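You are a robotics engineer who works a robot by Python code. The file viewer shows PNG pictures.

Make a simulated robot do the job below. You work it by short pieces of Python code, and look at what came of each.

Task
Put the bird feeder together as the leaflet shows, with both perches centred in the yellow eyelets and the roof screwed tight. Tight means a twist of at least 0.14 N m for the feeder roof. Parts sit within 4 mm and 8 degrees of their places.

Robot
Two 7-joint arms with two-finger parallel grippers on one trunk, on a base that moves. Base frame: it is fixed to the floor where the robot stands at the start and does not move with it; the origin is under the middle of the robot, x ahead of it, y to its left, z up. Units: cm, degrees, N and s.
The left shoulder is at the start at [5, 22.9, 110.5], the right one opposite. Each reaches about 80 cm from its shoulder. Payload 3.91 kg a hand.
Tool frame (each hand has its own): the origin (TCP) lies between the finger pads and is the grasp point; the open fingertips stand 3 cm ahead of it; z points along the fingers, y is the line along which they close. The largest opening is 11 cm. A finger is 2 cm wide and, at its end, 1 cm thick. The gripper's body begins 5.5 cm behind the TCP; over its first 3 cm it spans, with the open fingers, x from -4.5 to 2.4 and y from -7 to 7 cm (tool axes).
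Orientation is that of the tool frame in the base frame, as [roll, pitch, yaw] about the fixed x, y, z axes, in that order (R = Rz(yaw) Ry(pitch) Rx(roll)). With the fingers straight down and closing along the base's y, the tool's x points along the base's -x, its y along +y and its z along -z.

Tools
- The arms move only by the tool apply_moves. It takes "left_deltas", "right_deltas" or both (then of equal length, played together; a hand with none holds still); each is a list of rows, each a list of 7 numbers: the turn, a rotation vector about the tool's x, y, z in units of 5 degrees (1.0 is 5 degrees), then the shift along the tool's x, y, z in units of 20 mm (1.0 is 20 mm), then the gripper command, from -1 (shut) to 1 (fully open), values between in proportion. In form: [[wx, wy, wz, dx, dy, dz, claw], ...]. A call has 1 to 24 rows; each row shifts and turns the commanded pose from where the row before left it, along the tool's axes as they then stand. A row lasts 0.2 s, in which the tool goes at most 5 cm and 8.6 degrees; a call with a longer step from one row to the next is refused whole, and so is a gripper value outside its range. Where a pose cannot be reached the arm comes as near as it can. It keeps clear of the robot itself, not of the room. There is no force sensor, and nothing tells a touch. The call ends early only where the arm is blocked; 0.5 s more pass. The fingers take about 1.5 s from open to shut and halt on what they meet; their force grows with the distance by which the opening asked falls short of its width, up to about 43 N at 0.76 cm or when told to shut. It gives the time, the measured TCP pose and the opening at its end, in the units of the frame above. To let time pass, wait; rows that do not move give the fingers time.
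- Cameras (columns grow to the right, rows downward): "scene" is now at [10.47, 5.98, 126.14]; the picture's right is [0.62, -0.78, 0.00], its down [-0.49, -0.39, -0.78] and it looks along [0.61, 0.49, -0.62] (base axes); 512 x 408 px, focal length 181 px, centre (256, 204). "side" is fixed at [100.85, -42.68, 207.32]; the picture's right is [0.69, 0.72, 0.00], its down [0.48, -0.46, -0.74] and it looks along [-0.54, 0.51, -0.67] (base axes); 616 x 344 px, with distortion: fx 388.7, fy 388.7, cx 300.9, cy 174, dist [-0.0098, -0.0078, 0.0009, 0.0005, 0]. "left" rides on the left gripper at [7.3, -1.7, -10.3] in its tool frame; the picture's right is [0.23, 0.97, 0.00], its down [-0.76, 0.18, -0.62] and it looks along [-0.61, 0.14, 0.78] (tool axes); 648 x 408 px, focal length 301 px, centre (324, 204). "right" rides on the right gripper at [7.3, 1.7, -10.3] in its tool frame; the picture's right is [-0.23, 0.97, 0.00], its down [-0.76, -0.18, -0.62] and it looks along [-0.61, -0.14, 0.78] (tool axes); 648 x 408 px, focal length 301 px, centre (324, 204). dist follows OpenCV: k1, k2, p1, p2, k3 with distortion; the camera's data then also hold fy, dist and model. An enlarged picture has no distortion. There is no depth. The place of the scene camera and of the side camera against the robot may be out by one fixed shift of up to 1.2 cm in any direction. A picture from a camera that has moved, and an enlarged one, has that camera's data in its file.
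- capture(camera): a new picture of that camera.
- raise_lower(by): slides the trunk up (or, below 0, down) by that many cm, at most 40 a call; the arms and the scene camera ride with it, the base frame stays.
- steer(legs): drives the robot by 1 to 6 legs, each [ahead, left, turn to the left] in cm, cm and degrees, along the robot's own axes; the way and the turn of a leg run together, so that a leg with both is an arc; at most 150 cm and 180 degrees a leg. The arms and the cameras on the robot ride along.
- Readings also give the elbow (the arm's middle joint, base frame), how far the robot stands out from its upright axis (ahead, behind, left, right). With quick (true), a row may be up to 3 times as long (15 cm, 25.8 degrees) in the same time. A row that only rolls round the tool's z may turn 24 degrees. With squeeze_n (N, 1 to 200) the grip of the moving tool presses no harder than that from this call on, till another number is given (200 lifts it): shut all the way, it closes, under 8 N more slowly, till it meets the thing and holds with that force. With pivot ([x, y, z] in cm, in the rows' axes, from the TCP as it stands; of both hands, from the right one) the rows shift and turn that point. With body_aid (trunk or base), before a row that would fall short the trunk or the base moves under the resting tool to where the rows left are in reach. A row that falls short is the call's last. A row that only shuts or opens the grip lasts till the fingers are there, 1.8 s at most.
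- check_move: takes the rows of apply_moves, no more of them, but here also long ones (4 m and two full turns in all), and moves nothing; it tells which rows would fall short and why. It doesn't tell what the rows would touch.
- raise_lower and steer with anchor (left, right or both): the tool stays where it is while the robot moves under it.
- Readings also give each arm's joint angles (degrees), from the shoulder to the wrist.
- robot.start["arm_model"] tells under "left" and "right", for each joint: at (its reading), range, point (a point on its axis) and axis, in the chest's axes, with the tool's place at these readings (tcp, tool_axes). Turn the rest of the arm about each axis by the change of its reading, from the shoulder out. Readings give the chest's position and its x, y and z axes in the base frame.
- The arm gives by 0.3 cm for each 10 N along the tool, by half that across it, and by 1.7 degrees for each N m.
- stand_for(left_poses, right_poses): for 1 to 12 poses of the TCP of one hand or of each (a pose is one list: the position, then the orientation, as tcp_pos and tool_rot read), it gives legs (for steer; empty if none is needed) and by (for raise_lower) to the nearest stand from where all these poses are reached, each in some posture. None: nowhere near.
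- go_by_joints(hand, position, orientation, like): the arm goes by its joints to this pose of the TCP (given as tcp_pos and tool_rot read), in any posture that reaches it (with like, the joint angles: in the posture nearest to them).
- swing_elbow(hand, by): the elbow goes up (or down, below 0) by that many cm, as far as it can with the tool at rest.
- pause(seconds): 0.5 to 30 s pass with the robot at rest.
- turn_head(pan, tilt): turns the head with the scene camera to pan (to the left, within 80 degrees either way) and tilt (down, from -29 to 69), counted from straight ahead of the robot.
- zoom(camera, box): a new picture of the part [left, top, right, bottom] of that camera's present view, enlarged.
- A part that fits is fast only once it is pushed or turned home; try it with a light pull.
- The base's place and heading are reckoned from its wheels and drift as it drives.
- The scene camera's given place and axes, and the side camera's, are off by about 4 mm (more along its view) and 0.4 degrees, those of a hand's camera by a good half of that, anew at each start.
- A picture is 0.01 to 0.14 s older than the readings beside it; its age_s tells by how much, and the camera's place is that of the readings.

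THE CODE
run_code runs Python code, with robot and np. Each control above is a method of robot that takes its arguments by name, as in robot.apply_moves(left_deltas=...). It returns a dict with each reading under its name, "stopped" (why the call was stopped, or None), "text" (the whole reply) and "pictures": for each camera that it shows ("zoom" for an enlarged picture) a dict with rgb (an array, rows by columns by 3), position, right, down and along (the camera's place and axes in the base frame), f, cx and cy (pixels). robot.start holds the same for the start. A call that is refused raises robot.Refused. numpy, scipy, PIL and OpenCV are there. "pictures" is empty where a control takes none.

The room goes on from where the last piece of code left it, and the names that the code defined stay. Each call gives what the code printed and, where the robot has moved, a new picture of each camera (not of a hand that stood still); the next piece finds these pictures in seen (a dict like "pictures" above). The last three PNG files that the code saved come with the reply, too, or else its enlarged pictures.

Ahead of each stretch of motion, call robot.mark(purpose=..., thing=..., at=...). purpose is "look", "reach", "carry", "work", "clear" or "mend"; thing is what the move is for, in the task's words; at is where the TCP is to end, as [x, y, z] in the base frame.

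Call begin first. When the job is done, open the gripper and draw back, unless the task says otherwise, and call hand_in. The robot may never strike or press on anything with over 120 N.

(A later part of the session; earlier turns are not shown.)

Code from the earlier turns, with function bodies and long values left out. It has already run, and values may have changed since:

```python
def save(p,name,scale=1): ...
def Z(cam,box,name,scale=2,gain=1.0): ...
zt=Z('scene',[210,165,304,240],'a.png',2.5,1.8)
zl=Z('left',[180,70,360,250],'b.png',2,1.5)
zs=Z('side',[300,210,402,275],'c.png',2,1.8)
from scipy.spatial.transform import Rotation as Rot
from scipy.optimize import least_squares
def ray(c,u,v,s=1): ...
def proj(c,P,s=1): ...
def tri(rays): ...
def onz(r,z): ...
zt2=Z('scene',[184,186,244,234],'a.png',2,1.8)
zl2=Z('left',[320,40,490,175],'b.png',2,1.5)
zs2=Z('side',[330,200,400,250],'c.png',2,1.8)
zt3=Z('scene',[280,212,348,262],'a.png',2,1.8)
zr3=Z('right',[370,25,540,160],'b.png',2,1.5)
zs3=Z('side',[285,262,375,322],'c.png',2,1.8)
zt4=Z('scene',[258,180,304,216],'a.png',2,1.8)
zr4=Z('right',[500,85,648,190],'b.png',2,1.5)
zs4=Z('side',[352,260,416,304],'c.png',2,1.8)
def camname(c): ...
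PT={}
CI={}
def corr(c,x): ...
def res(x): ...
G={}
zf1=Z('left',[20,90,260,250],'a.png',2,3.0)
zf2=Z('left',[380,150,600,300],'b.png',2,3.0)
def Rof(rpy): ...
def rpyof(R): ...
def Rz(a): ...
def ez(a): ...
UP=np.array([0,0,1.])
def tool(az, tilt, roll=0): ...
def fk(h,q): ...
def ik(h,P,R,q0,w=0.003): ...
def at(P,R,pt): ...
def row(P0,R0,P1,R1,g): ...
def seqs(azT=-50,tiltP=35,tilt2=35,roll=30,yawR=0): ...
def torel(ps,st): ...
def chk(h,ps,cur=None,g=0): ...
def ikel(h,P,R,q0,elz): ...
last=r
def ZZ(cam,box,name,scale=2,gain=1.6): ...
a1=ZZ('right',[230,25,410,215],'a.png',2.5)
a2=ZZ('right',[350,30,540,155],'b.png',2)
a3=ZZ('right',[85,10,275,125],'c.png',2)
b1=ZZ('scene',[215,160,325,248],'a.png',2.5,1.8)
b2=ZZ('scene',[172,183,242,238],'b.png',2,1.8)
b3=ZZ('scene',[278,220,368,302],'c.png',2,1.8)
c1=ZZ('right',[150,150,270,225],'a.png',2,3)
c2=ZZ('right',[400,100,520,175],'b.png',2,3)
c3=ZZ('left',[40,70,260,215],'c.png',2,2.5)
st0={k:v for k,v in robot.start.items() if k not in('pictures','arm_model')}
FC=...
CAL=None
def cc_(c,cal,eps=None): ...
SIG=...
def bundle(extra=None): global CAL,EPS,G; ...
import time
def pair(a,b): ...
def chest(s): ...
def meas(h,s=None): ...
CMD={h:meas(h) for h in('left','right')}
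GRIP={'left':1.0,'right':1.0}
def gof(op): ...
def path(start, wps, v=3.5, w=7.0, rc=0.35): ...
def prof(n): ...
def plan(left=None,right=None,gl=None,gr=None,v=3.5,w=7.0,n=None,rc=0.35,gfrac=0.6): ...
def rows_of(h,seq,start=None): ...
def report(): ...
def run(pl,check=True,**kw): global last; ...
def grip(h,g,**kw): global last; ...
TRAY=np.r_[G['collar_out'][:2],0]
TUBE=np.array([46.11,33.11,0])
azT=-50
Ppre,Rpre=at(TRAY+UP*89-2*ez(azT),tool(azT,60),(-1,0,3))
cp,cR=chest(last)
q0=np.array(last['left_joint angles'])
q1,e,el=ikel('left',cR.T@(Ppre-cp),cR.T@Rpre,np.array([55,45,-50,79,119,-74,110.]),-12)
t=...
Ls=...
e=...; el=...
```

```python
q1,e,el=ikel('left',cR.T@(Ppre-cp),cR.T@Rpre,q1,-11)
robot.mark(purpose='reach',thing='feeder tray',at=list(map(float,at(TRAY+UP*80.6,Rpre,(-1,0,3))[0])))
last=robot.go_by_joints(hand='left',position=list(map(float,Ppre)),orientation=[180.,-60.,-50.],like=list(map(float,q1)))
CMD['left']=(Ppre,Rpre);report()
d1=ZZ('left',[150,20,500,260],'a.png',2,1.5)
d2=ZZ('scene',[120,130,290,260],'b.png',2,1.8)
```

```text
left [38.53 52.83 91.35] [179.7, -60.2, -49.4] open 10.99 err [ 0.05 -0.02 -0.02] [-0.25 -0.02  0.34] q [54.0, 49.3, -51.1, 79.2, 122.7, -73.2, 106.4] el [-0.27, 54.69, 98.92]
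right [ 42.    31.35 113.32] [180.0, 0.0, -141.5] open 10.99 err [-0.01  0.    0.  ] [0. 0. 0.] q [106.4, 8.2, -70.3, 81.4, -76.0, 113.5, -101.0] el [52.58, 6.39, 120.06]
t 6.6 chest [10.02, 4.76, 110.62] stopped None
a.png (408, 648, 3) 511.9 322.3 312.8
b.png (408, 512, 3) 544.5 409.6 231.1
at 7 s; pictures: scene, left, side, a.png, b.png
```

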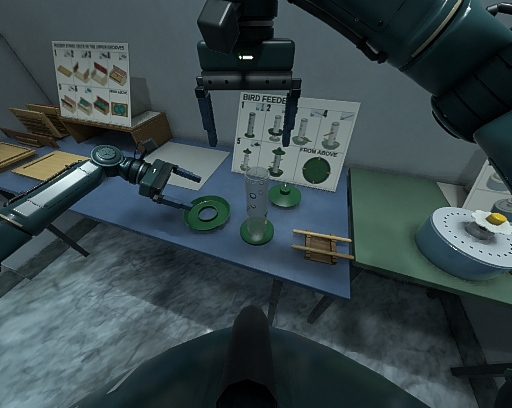

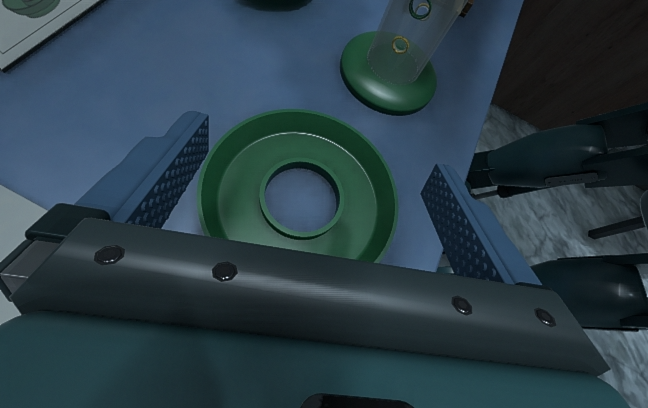

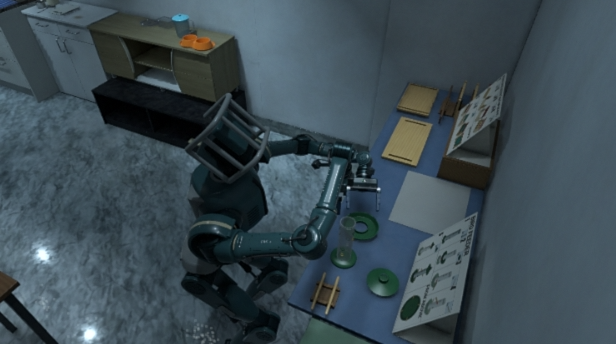

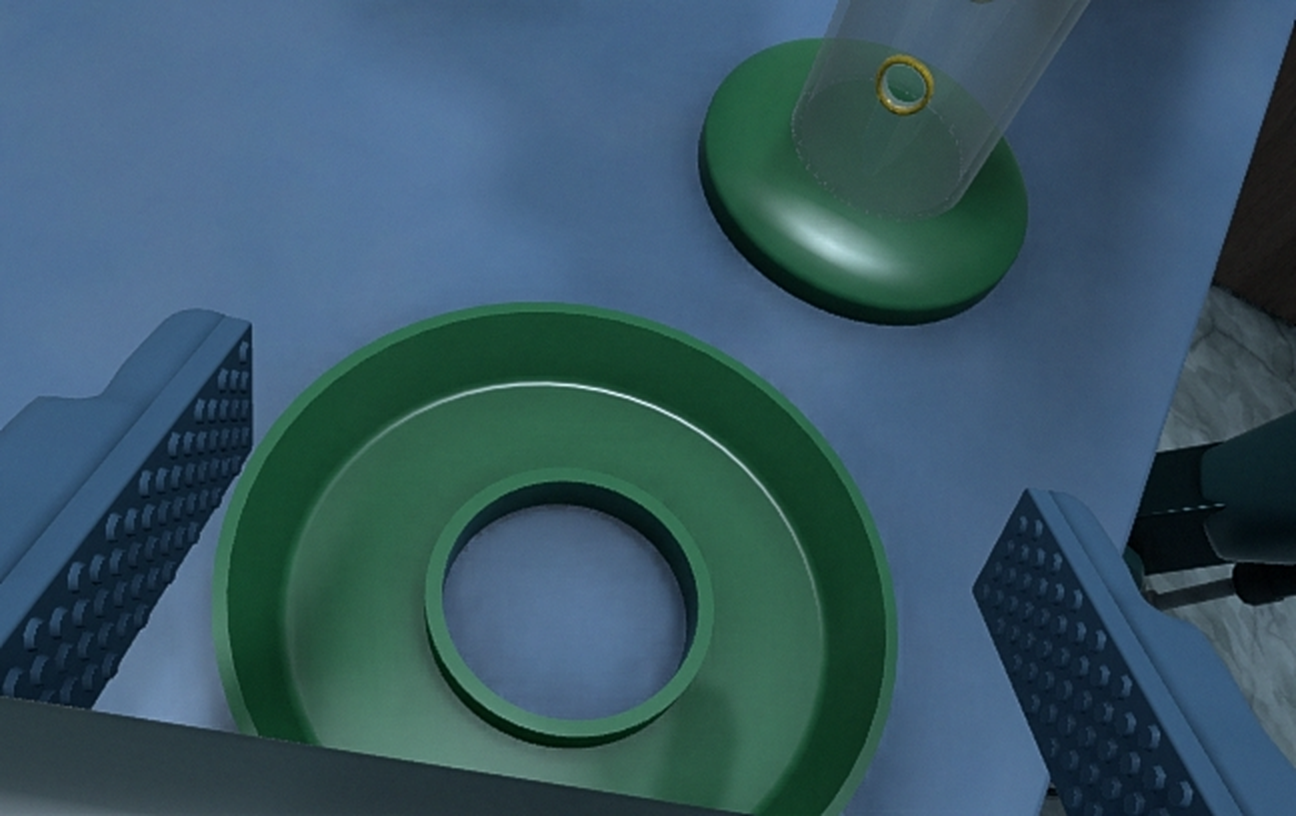

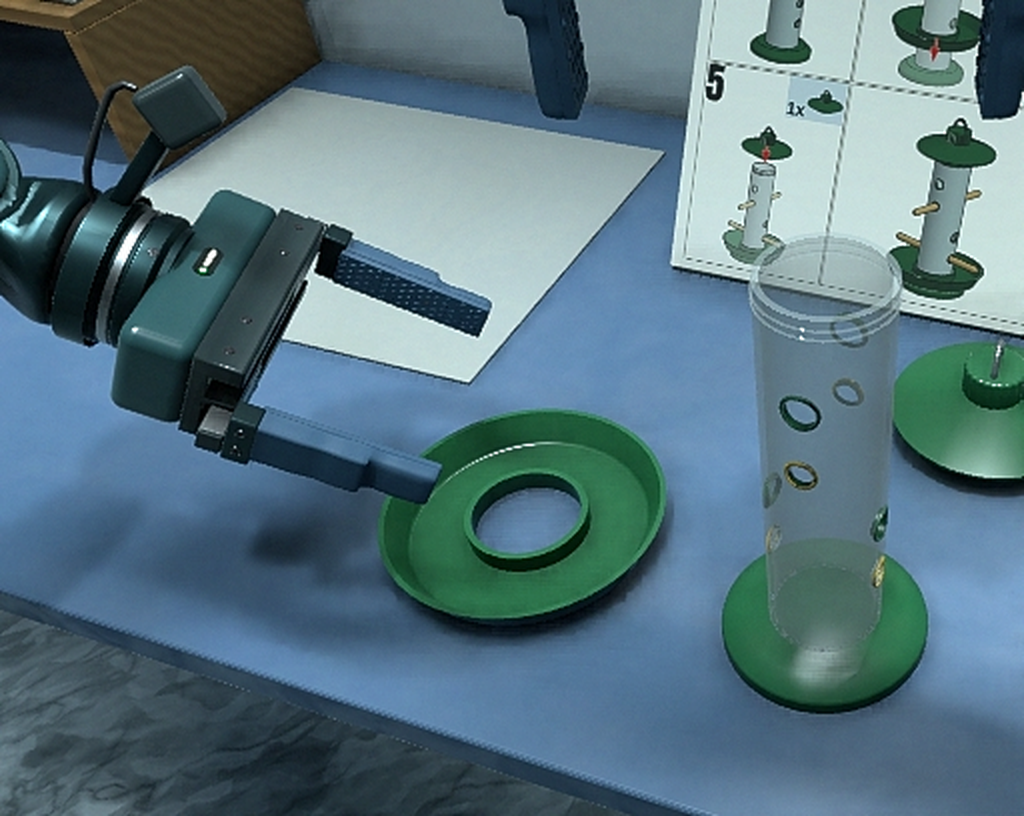

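```python
CI['trayrim']+=[(d1,[(213,600),(545,302),(897,640),(300,394),(800,412),(850,787)],2)]
CI['collar_in']+=[(d1,[(442,600),(565,480),(698,605),(568,720)],2)]
CI['collar_out']+=[(d1,[(425,600),(565,467),(714,605),(568,738)],2)]
CI['collar_base']+=[(d1,[(568,747)],2)]
CI['trayfloor']+=[(d1,[(540,383),(287,610),(823,630)],2)]
CI['tubebot']+=[(d1,[(792,125),(900,215),(961,165)],2)]
PT['YLl']+=[(d1,905,84,2)]
PT['paper']+=[(d2,470,382,2)]
for v,(sx,sy) in zip([(487,296),(474,336),(438,463),(425,503)],[(1,-1),(-1,-1),(1,1),(-1,1)]):
    P,R=meas('left');print(v,proj(cc_(d2,CAL),P+R@[sx,sy*5.5,3],2),proj(cc_(d2,CAL),P+R@[sx,sy*6.5,3],2))
print(proj(cc_(d1,CAL),G['YLl'],2))
bundle()
for a,b in[('YUn','YUf'),('GUn','GUf'),('YLr','YLl'),('GLr','GLl'),('pn-','pn+'),('pf-','pf+')]: pair(a,b)
```

```text
(487, 296) [[490.74 312.33]] [[494.29 300.61]]
(474, 336) [[478.96 339.26]] [[482.58 327.46]]
(438, 463) [[444.82 463.82]] [[439.91 480.04]]
(425, 503) [[432.32 491.26]] [[427.34 507.48]]
[[910.78  79.12]]
rms 0.9196904433683809
scene [ 0.47 -0.23  1.01 -0.41 -0.23  0.04]
side [-0.53 -0.86  0.8  -0.08  0.39  0.34]
left [-0.13 -0.04  0.24  0.3  -0.01  0.08]
right [-0.04 -0.41  0.24  0.01  0.52  0.12]
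shift [-0.03  0.11  0.35]
odo [-0.14  0.04 -0.76]
fc [-0.01  0.03 -0.  ]
YUn [43.56 32.24 93.43]
YUf [48.75 33.81 93.43]
GUn [43.59 32.24 96.83]
GUf [48.72 33.77 96.84]
YLl [45.33 35.59 85.43]
YLr [46.87 30.42 85.43]
GLl [45.37 35.53 88.84]
GLr [46.87 30.48 88.83]
pn+ [46.71 21.63 82.25]
pn- [53.71  7.25 82.25]
pf+ [51.38 23.9  82.25]
pf- [58.38  9.51 82.25]
tc [44.54  4.24 79.63]
rest+ [46.85 17.23 79.92]
rest- [50.29 10.09 79.99]
paper [46.72 61.95 80.01]
loopn [63.01 34.17 84.44]
loopf [65.03 34.98 84.45]
trayrim [41.19 49.71 81.85  7.6 ]
collar_in [41.18 49.7  81.28  2.93]
collar_bot [41.19 49.86 80.17  2.8 ]
trayfloor [41.2  49.72 80.32  6.34]
roofrim [63.99 34.58 81.32  5.99]
knobtop [63.98 34.58 84.35  1.78]
tubetop [ 46.19  33.04 101.37   2.77]
baserim [46.13 33.03 80.59  5.18]
tubebot [46.16 33.12 81.4   2.68]
collar_out [41.18 49.71 81.29  3.3 ]
collar_base [41.17 49.68 80.25  3.28]
YUn YUf [46.16 33.03 93.43] 5.42 16.78
GUn GUf [46.15 33.   96.84] 5.36 16.65
YLr YLl [46.1  33.01 85.43] 5.39 106.65
GLr GLl [46.12 33.01 88.83] 5.27 106.59
pn- pn+ [50.21 14.44 82.25] 16.0 115.98
pf- pf+ [54.88 16.71 82.25] 16.01 115.92
at 7 s; pictures: none, as the robot has not moved
```

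```python
TRAY=np.r_[G['collar_out'][:2],0];TUBE=np.array([46.15,33.02,0]);ROOF=np.r_[G['roofrim'][:2],0]
gp=(0,0,2.1);azP=115.95
pf=(G['pf+']+G['pf-'])/2-6.4*ez(azP)
Lg=at(TRAY+UP*80.52+0.15*ez(azT),tool(azT,60),(-1,0,3))
Lw=at(TRAY+UP*84.5,tool(azT,60),(-1,0,3))
Rpre_=at(pf+UP*6,tool(azP,35),gp)
Rw=(np.array([48,19,108.]),tool(165,15))
pl=plan(left=[Lw,Lg],right=[Rw,Rpre_],gl=gof(8.0),gr=gof(3.4),gfrac=0.5)
print(len(pl['left']))
robot.mark(purpose='reach',thing='feeder tray',at=list(map(float,Lg[0])))
if run(pl):
    e1=ZZ('left',[150,60,500,280],'a.png',2,1.5)
    e2=ZZ('scene',[150,170,250,245],'b.png',2,1.8)
```

```text
18
left [39.93 51.24 83.03] [-179.5, -60.0, -50.1] open 8.06 err [0.   0.04 0.14] [ 0.16 -0.19  0.33] q [47.5, 43.6, -52.6, 73.4, 119.6, -68.5, 98.2] el [1.22, 53.02, 95.43]
right [58.13  9.81 89.99] [179.9, -35.1, 115.8] open 3.35 err [-0.08 -0.06  0.02] [ 0.13 -0.03 -0.21] q [85.1, 78.0, -93.8, 114.1, -68.0, 57.5, -50.3] el [53.23, -28.36, 109.74]
t 10.7 chest [10.03, 4.82, 110.45] stopped None
a.png (408, 648, 3) 557.5 322.1 266.9
b.png (408, 512, 3) 925.6 542.7 186.1
at 11 s; pictures: scene, right, left, side, a.png, b.png
```

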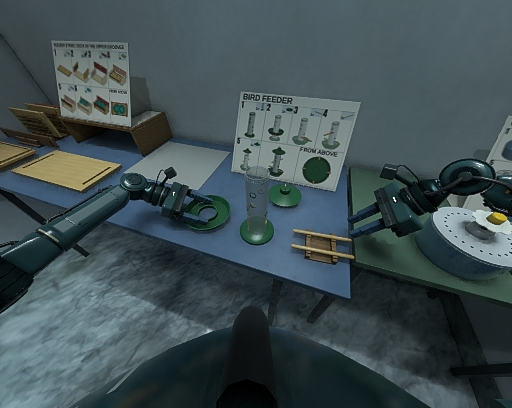

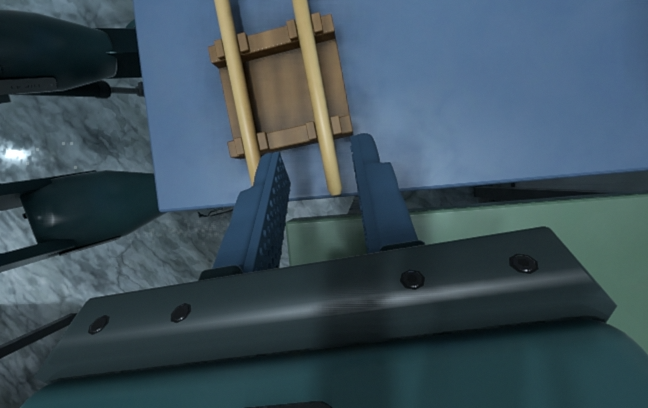

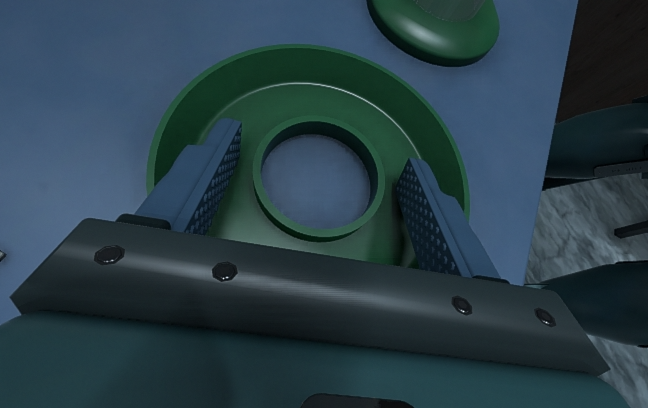

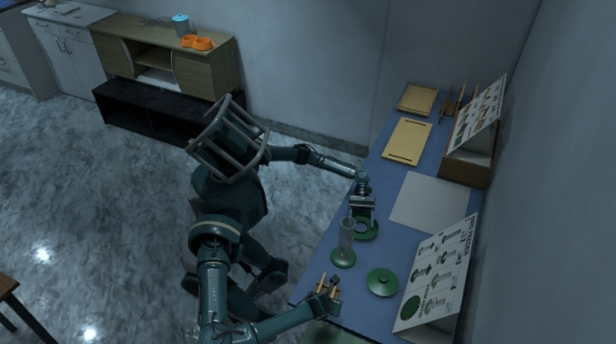

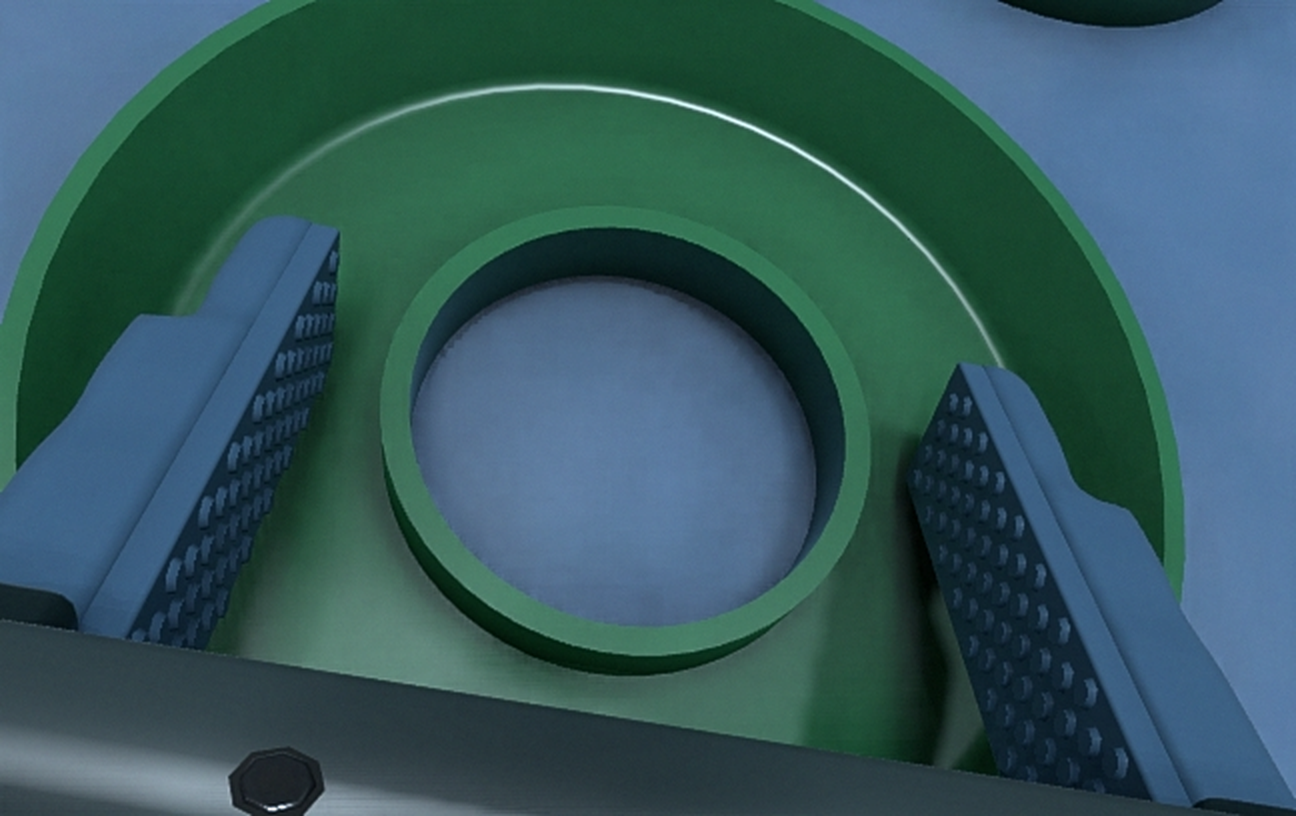

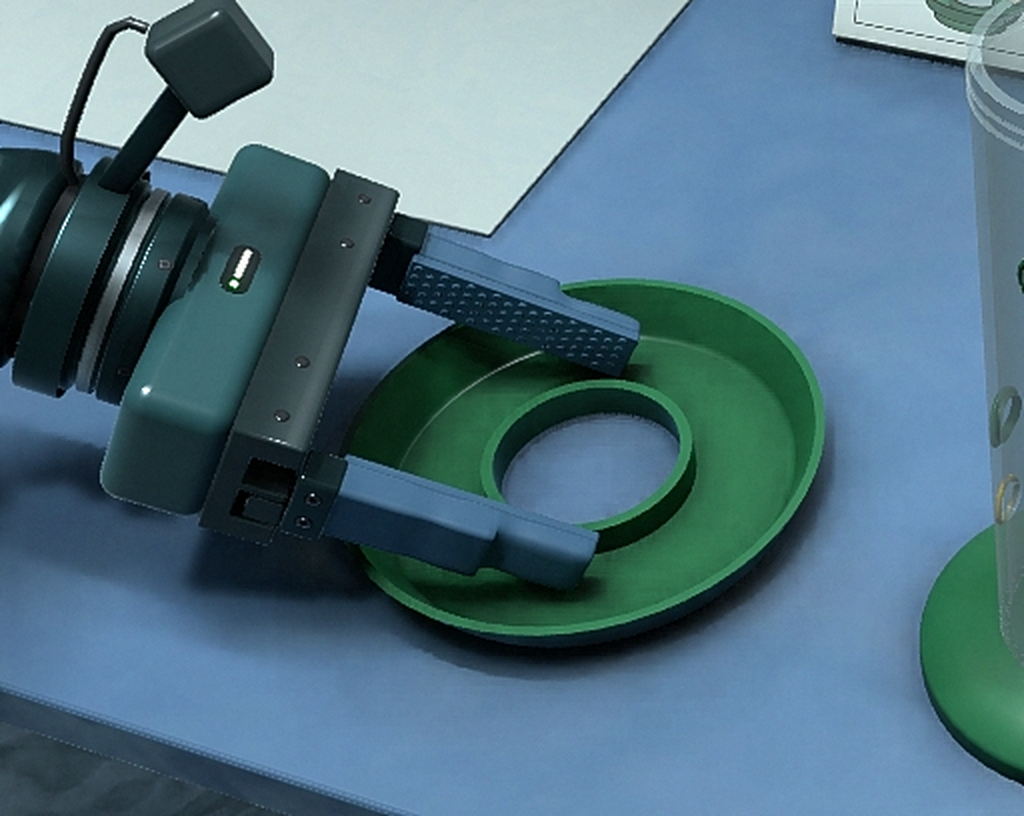

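```python
def fitcirc(obs,x0,fixr=None,fixz=None):
    def f(x):
        r=[]
        for c,pts,s,dr,dz in obs:
            cc=cc_(c,CAL)
            for u,v in pts:
                Q=onz(ray(cc,u,v,s),x[2]+dz);r.append(np.linalg.norm(Q[:2]-x[:2])-x[3]-dr)
        if fixr: r.append(10*(x[3]-fixr))
        if fixz: r.append(10*(x[2]-fixz))
        return r
    s=least_squares(f,x0);return s.x,np.abs(s.fun).max()
print(fitcirc([(e1,[(380,410),(610,206),(871,450),(635,657)],2,0,0),(e1,[(411,410),(610,227),(846,450),(635,628)],2,-0.37,0)],G['collar_out'],fixr=3.3))
P,R=meas('left');print('corners',P+R@[-1,-4,3],P+R@[-1,4,3],'centre',P+R@[-1,0,3])
cc=cc_(e2,CAL)
print('scene: far finger corner',tri([ray(cc,620,375,2),ray(cc_(e1,CAL),331,375,2)]),'near finger',tri([ray(cc,598,533,2),ray(cc_(e1,CAL),960,363,2)]),P+R@[1,4,3])
```

```text
(array([41.38, 49.81, 81.27,  3.3 ]), np.float64(0.01575874651046416))
corners [44.34 52.24 80.68] [38.25 47.06 80.65] centre [41.3  49.65 80.66]
scene: far finger corner (array([44.6 , 52.32, 80.42]), array([0.01, 0.01])) near finger (array([38.91, 46.23, 82.14]), array([0.1, 0.1])) [38.89 46.29 82.38]
at 11 s; pictures: none, as the robot has not moved
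```

```python
grip('left',-1,squeeze_n=25)
e1=ZZ('left',[150,60,500,280],'a.png',2,1.5)
```

```text
left [39.94 51.23 83.03] [-179.5, -60.0, -50.1] open 6.61 err [0.01 0.03 0.14] [ 0.16 -0.19  0.33] q [47.5, 43.6, -52.6, 73.4, 119.6, -68.5, 98.2] el [1.48, 52.71, 95.23]
right [58.17  9.84 90.01] [180.0, -35.1, 115.8] open 3.35 err [-0.04 -0.03  0.04] [ 0.09  0.04 -0.15] q [85.1, 77.9, -93.8, 114.0, -68.0, 57.6, -50.3] el [53.23, -28.36, 109.74]
t 11.6 chest [10.04, 4.82, 110.45] stopped None
a.png (408, 648, 3) 557.5 322.1 266.9
at 12 s; pictures: scene, left, side, a.png
```

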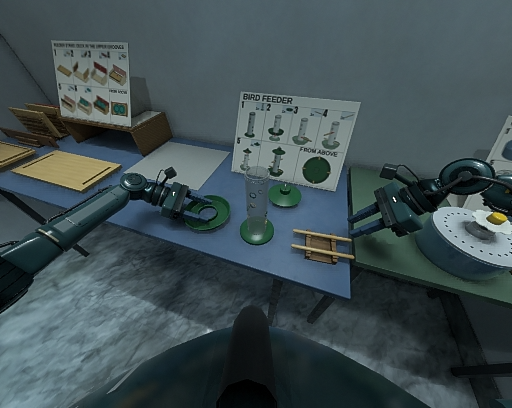

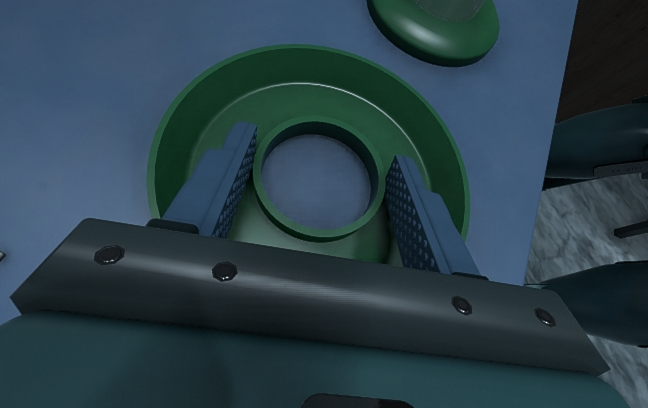

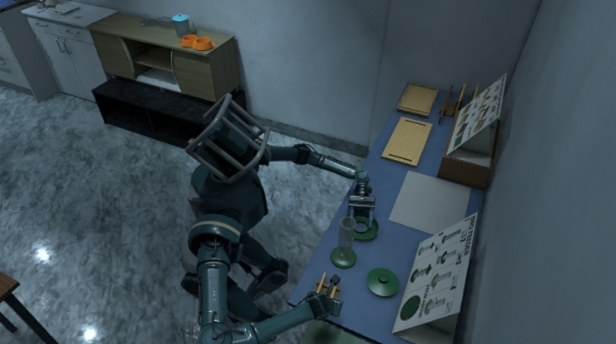

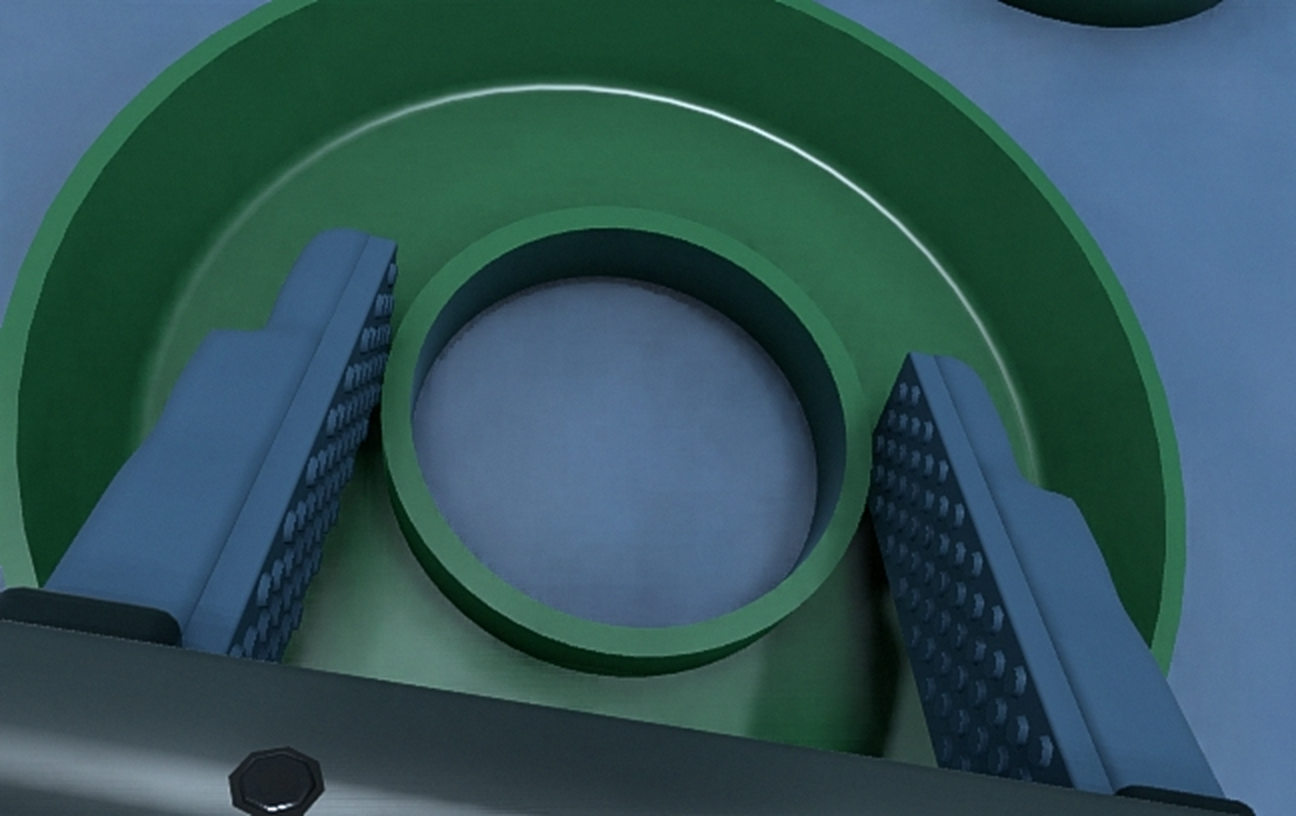

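```python
azT2=-62
La=at(TUBE+UP*103.3+0.1*ez(azT2),tool(azT2,60),(-1,0,3))
pl=plan(left=[at(TRAY+UP*104.5+0.15*ez(azT),tool(azT-4,60),(-1,0,3)),La],v=3.2,rc=0.33)
robot.mark(purpose='carry',thing='feeder tray',at=list(map(float,at(TUBE+UP*82.1,tool(azT2,60),(-1,0,3))[0])))
if run(pl):
    f1=ZZ('left',[150,60,500,280],'a.png',2,1.5)
    f2=ZZ('scene',[200,120,320,250],'b.png',2.5,1.8)
    f3=ZZ('side',[305,195,395,275],'c.png',2,1.8)
```

```text
left [ 45.09  34.8  105.78] [-179.6, -60.0, -62.1] open 6.63 err [-0.12  0.02  0.11] [ 0.09 -0.18  0.25] q [71.7, 33.4, -55.6, 94.0, 117.5, -70.8, 134.6] el [10.34, 54.19, 103.38]
right [58.17  9.85 90.01] [180.0, -35.1, 115.8] open 3.35 err [-0.04 -0.02  0.04] [ 0.09  0.04 -0.15] q [86.2, 77.8, -95.6, 113.9, -67.9, 56.9, -50.7] el [53.22, -27.8, 110.19]
t 14.9 chest [9.91, 4.81, 110.69] stopped None
a.png (408, 648, 3) 557.5 322.1 266.9
b.png (408, 512, 3) 567.4 243.4 263.6
c.png (346, 616, 3) 1682.0 95.4 -90.9
at 15 s; pictures: scene, left, side, a.png, b.png, c.png
```

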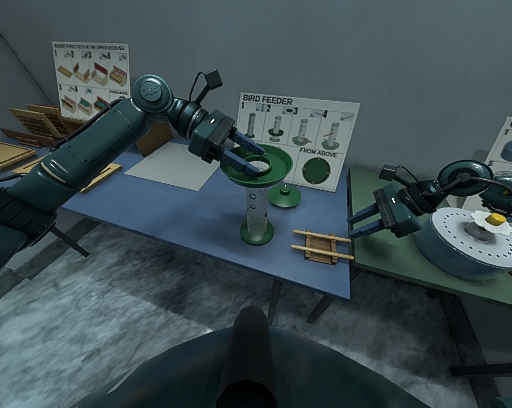

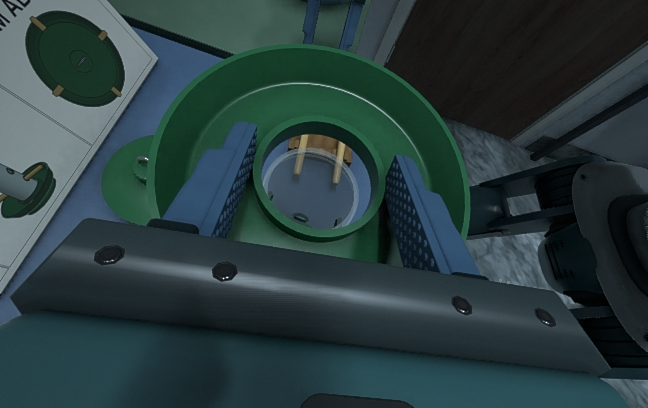

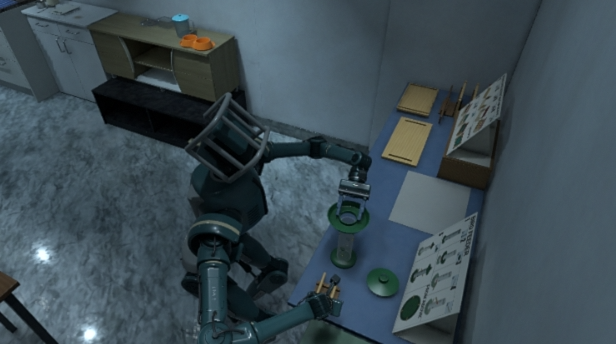

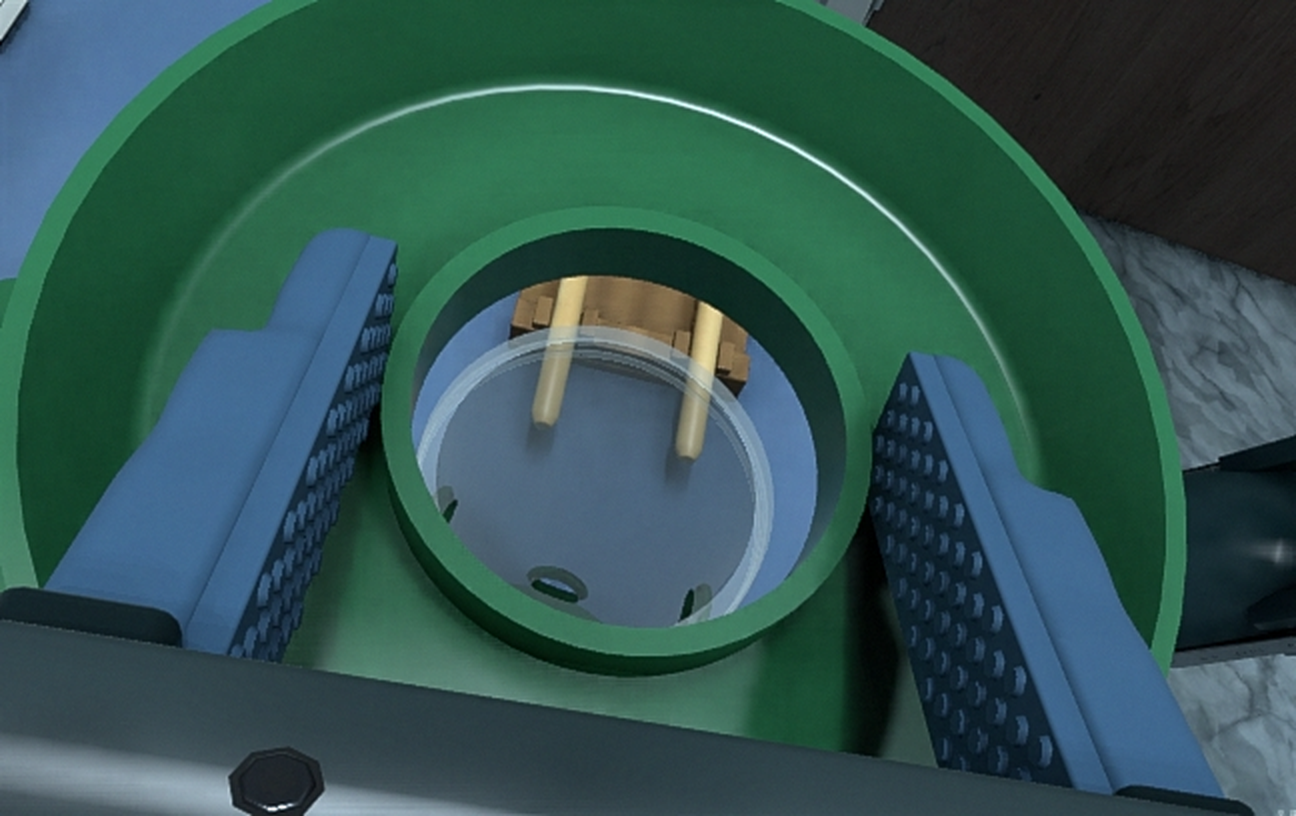

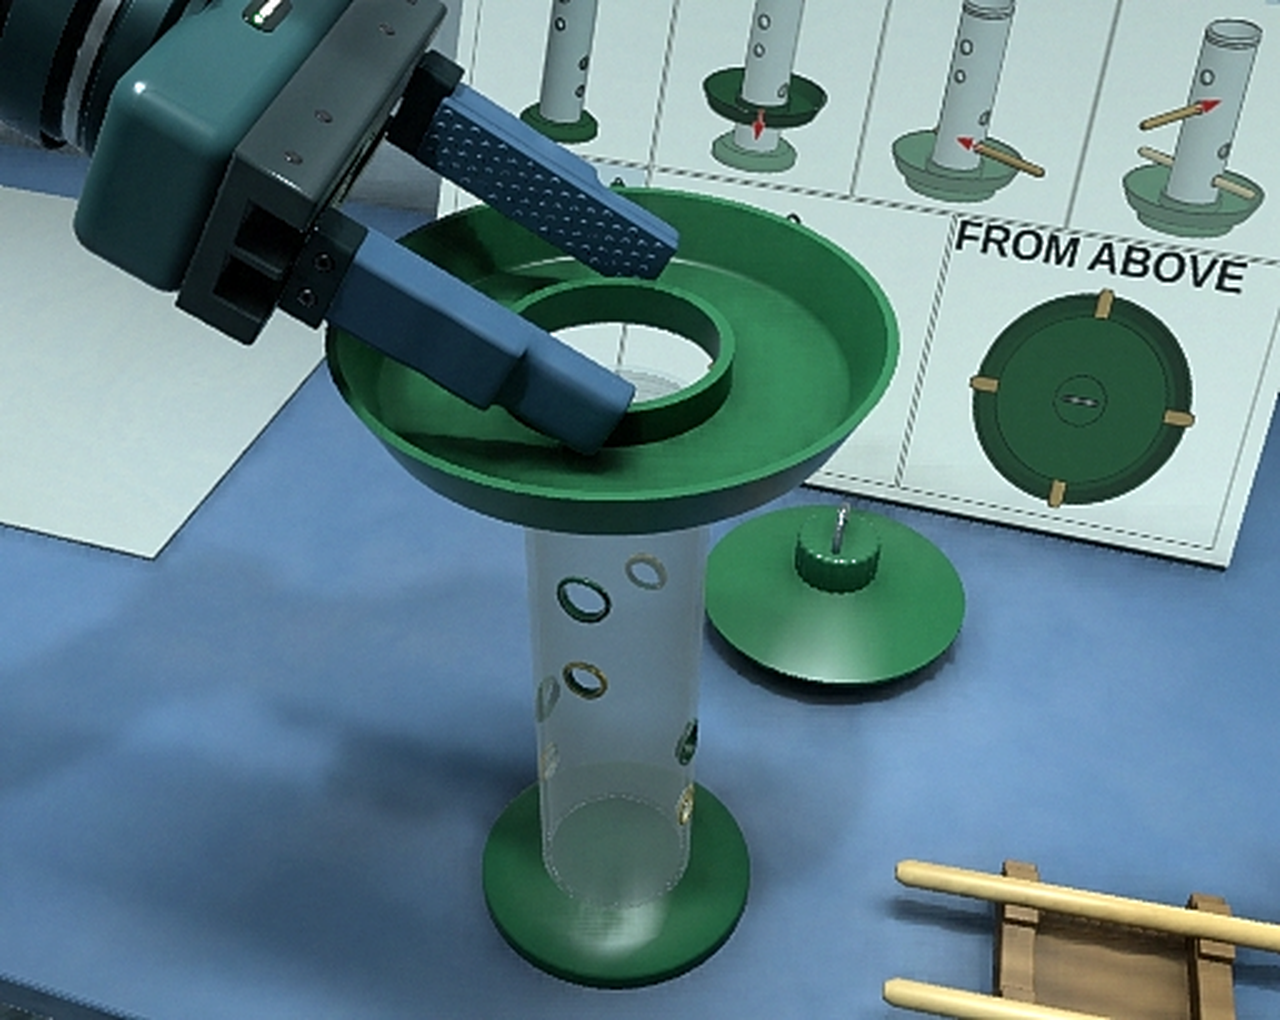

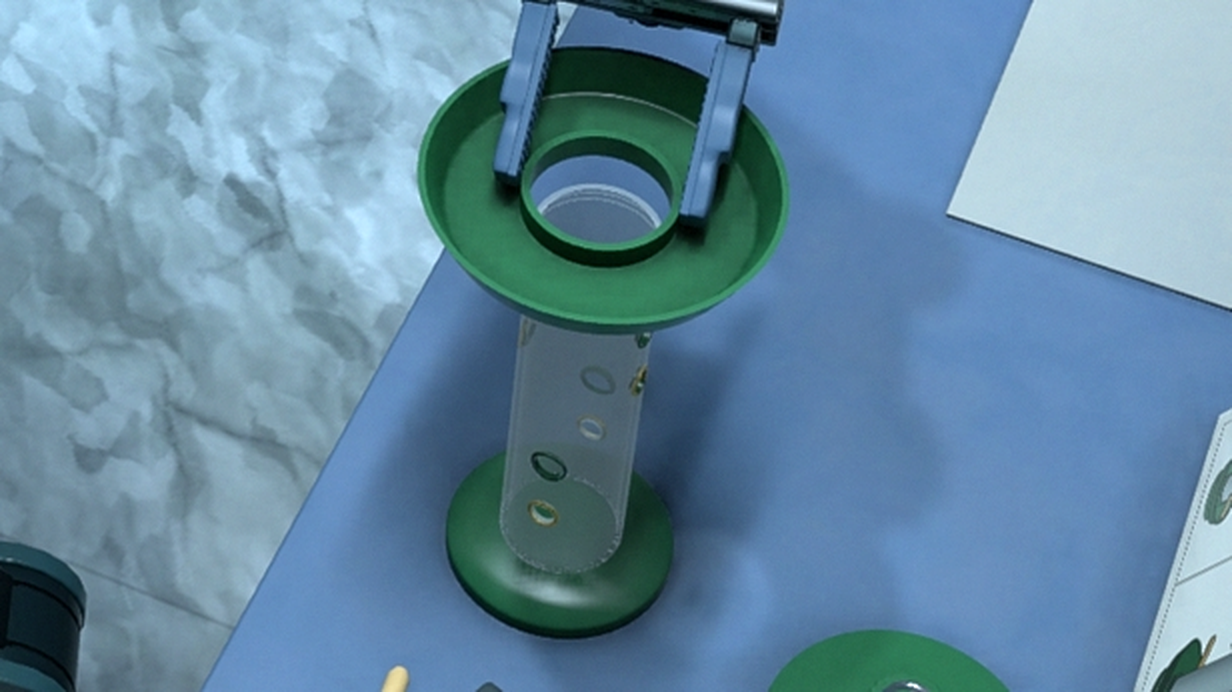

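```python
print('collar',fitcirc([(f1,[(381,410),(610,206),(872,450),(635,657)],2,0,0),(f1,[(412,410),(610,227),(847,450),(635,628)],2,-0.37,0)],[46,33,104,3.3],fixr=3.3))
tp=[(f1,[(590,325),(774,500),(450,384),(730,391),(742,600)],2,0,0)]
print('tube top',fitcirc(tp,G['tubetop'],fixr=2.77),fitcirc(tp,G['tubetop'],fixz=101.37))
print('collar by scene+side',fitcirc([(f2,[(735,345),(620,279)],2.5,0,0),(f3,[(600,130),(600,251),(521,190),(681,200)],2,0,0),(f2,[(327,345),(899,345),(615,499),(630,187)],2.5,4.3,0.56),(f3,[(418,175),(789,195),(605,322)],2,4.3,0.56)],[46,33,104,3.3]))
for k,(u,v) in {'pf+':(544,420),'pn+':(687,452)}.items(): print(k,proj(cc_(f1,CAL),G[k],2),(u,v))
for k,(u,v) in {'YUn':(585,680),'YLr':(686,805),'pf+':(897,873)}.items(): print(k,proj(cc_(f2,CAL),G[k],2.5),(u,v))
P,R=meas('left');print(P+R@[-1,0,3])
```

```text
collar (array([ 46.09,  33.2 , 104.02,   3.3 ]), np.float64(0.01481089337549879))
tube top (array([ 46.2 ,  33.25, 101.6 ,   2.77]), np.float64(0.012349724668500262)) (array([ 46.23,  33.14, 101.37,   2.81]), np.float64(0.012523280722678276))
collar by scene+side (array([ 46.02,  33.11, 104.04,   3.25]), np.float64(0.10222644923935187))
pf+ [[548.26 425.65]] (544, 420)
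pn+ [[692.55 459.02]] (687, 452)
YUn [[585.06 679.  ]] (585, 680)
YLr [[686.52 804.71]] (686, 805)
pf+ [[897.38 869.98]] (897, 873)
[ 46.09  32.96 103.41]
at 15 s; pictures: none, as the robot has not moved
```

```python
Pc,Rc=CMD['left'];off=np.array([0.13,-0.02,0])
pl=plan(left=[(Pc+off-UP*0.8,Rc),(Pc+off-UP*4.3,Rc)],v=1.0)
if run(pl):
    f1=ZZ('left',[150,60,500,280],'a.png',2,1.5)
    f2=ZZ('scene',[200,120,320,250],'b.png',2.5,1.8)
```

```text
left [ 45.26  34.8  101.39] [-179.7, -59.9, -61.9] open 6.63 err [-0.08  0.04  0.02] [ 0.16 -0.09  0.36] q [66.8, 33.8, -56.8, 94.2, 115.5, -68.6, 130.6] el [9.48, 53.8, 101.43]
right [58.17  9.84 90.01] [180.0, -35.1, 115.8] open 3.35 err [-0.04 -0.03  0.04] [ 0.09  0.04 -0.15] q [86.2, 77.8, -95.6, 113.9, -67.9, 56.9, -50.7] el [53.22, -27.8, 110.19]
t 16.6 chest [9.91, 4.81, 110.69] stopped None
a.png (408, 648, 3) 557.5 322.1 266.9
b.png (408, 512, 3) 567.4 243.4 263.6
at 17 s; pictures: scene, left, side, a.png, b.png
```

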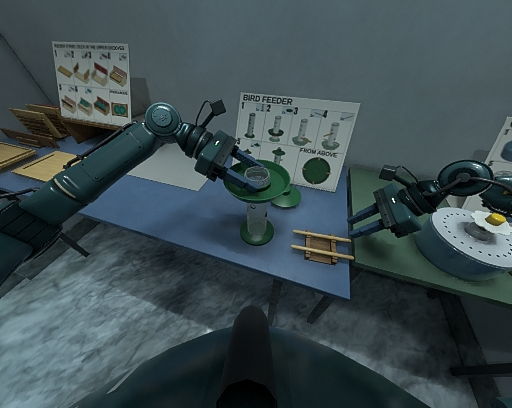

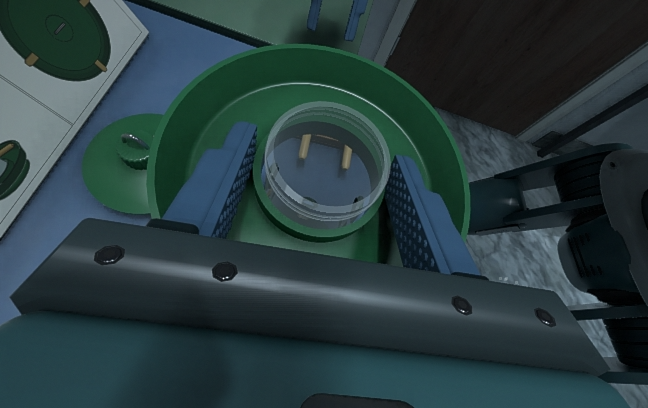

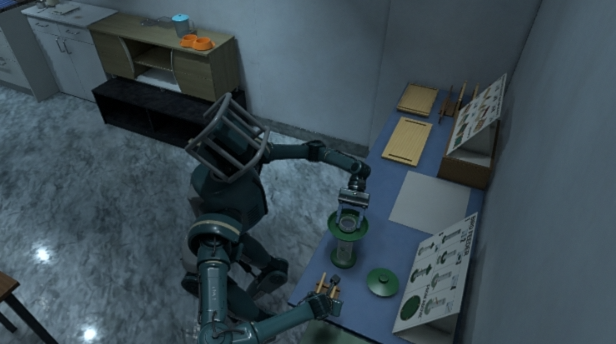

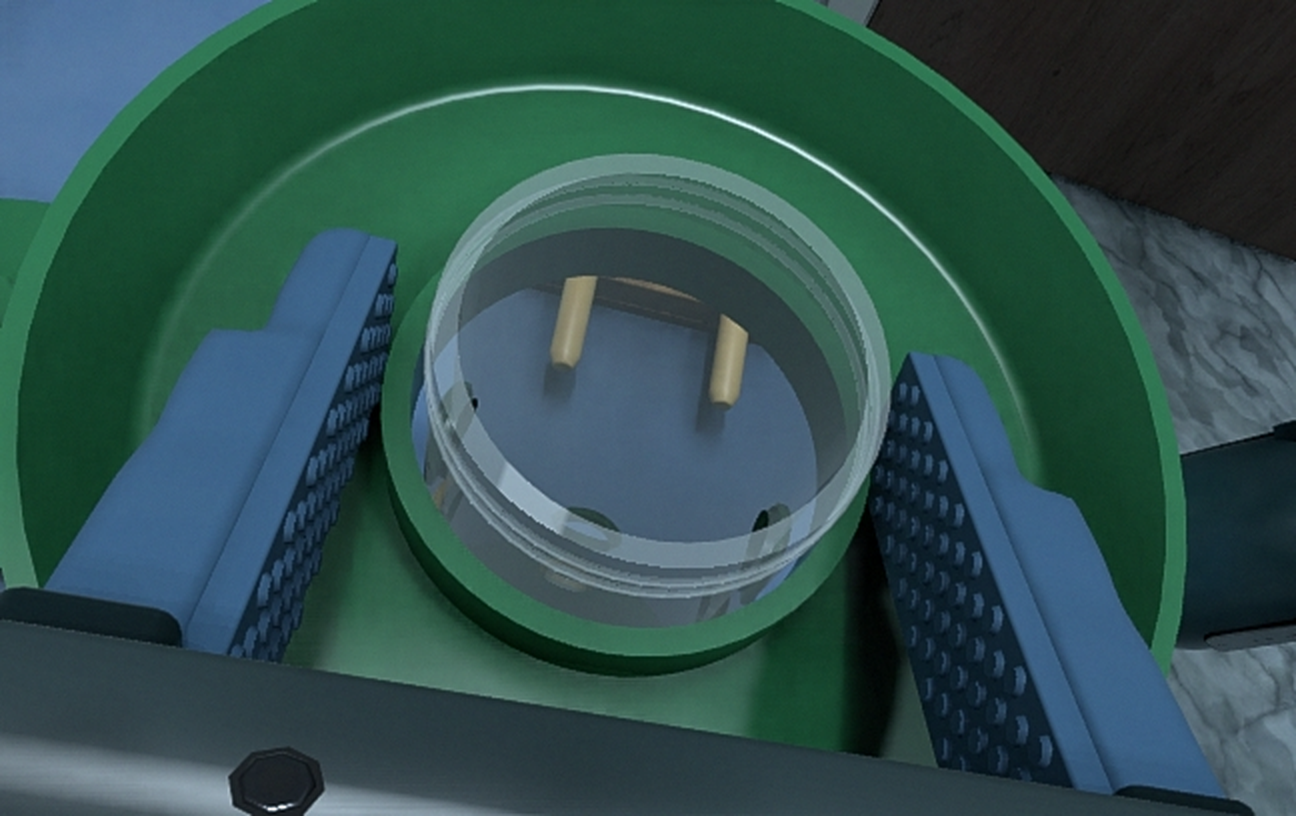

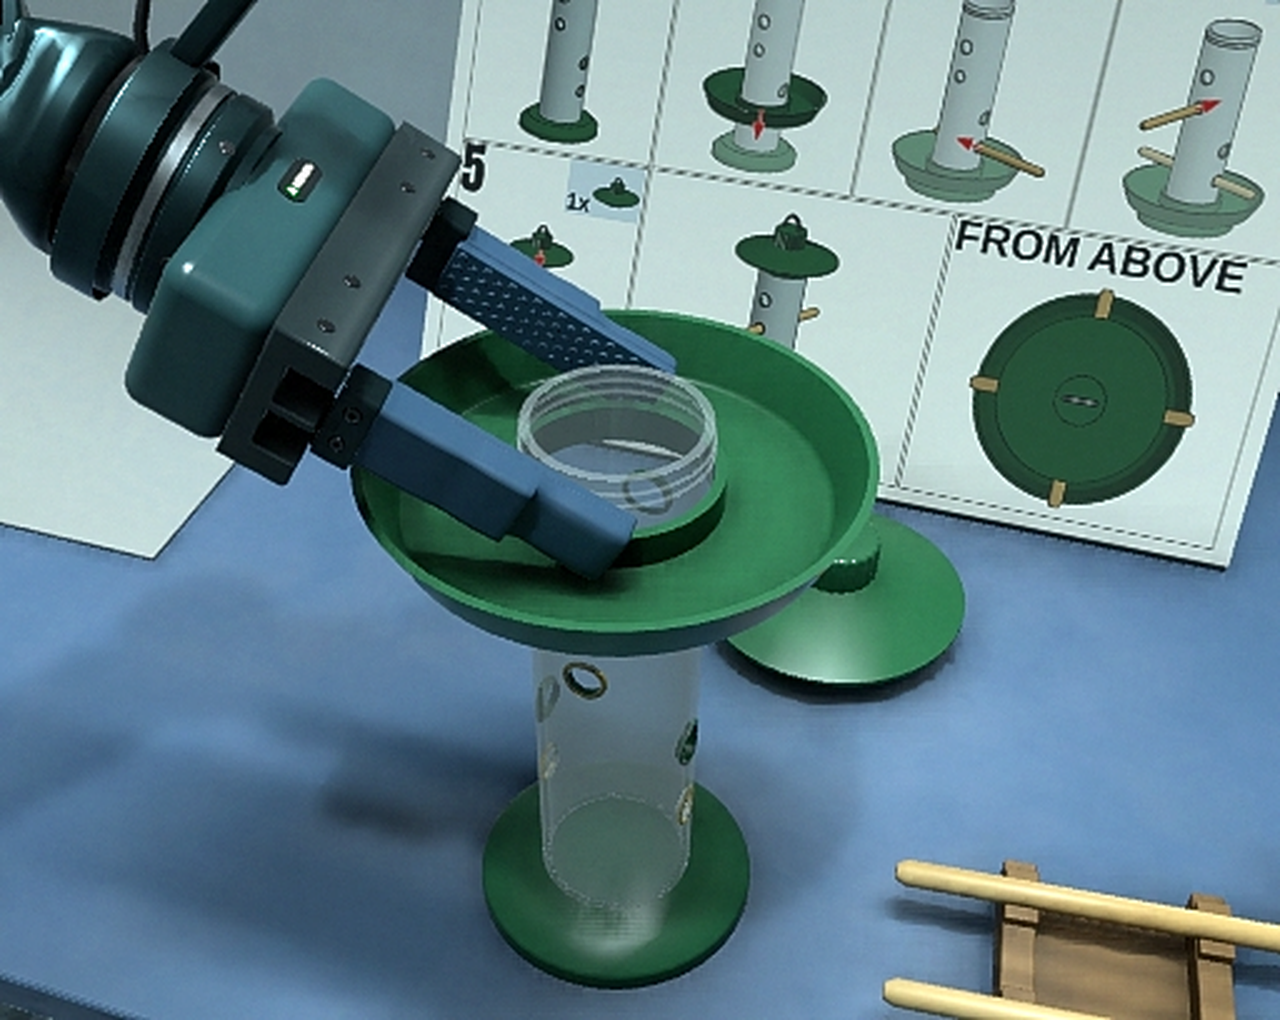

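```python
Pc,Rc=CMD['left'];cz=(Pc+Rc@[-1,0,3])[2]
Pt=Pc+UP*(82.05-cz)+np.array([-0.07,0,0])
f,e=path(CMD['left'],[(Pt,Rc)],v=1)
ds=np.array([1,2,2.5,2.5,2.5,2.2,1.7,1.1,0.7,0.45,0.3]);us=np.cumsum(ds)/ds.sum()
pl={'left':[(*f(u),-1) for u in us]}
if run(pl):
    P,R=meas('left');print('corner',P+R@[-1,0,3])
    f1=ZZ('left',[150,60,500,280],'a.png',2,1.5)
    f2=ZZ('scene',[205,160,315,255],'b.png',2.5,1.8)
    f3=ZZ('side',[305,205,385,280],'c.png',2,1.8)
```

```text
left [45.31 34.76 84.55] [-179.6, -60.0, -62.0] open 6.63 err [ 0.04 -0.    0.13] [ 0.09 -0.18  0.35] q [50.8, 31.8, -61.6, 85.7, 111.2, -61.5, 110.8] el [7.47, 51.2, 94.02]
right [58.16  9.84 90.02] [180.0, -35.1, 115.8] open 3.35 err [-0.05 -0.03  0.05] [ 0.09  0.04 -0.15] q [86.4, 77.8, -95.5, 114.0, -67.8, 57.1, -50.6] el [53.07, -27.92, 110.02]
t 18.9 chest [10.04, 4.79, 110.58] stopped None
corner [46.31 32.92 82.18]
a.png (408, 648, 3) 557.5 322.1 266.9
b.png (408, 512, 3) 776.4 238.8 189.0
c.png (346, 616, 3) 1796.3 104.2 -143.4
at 19 s; pictures: scene, left, side, a.png, b.png, c.png
```

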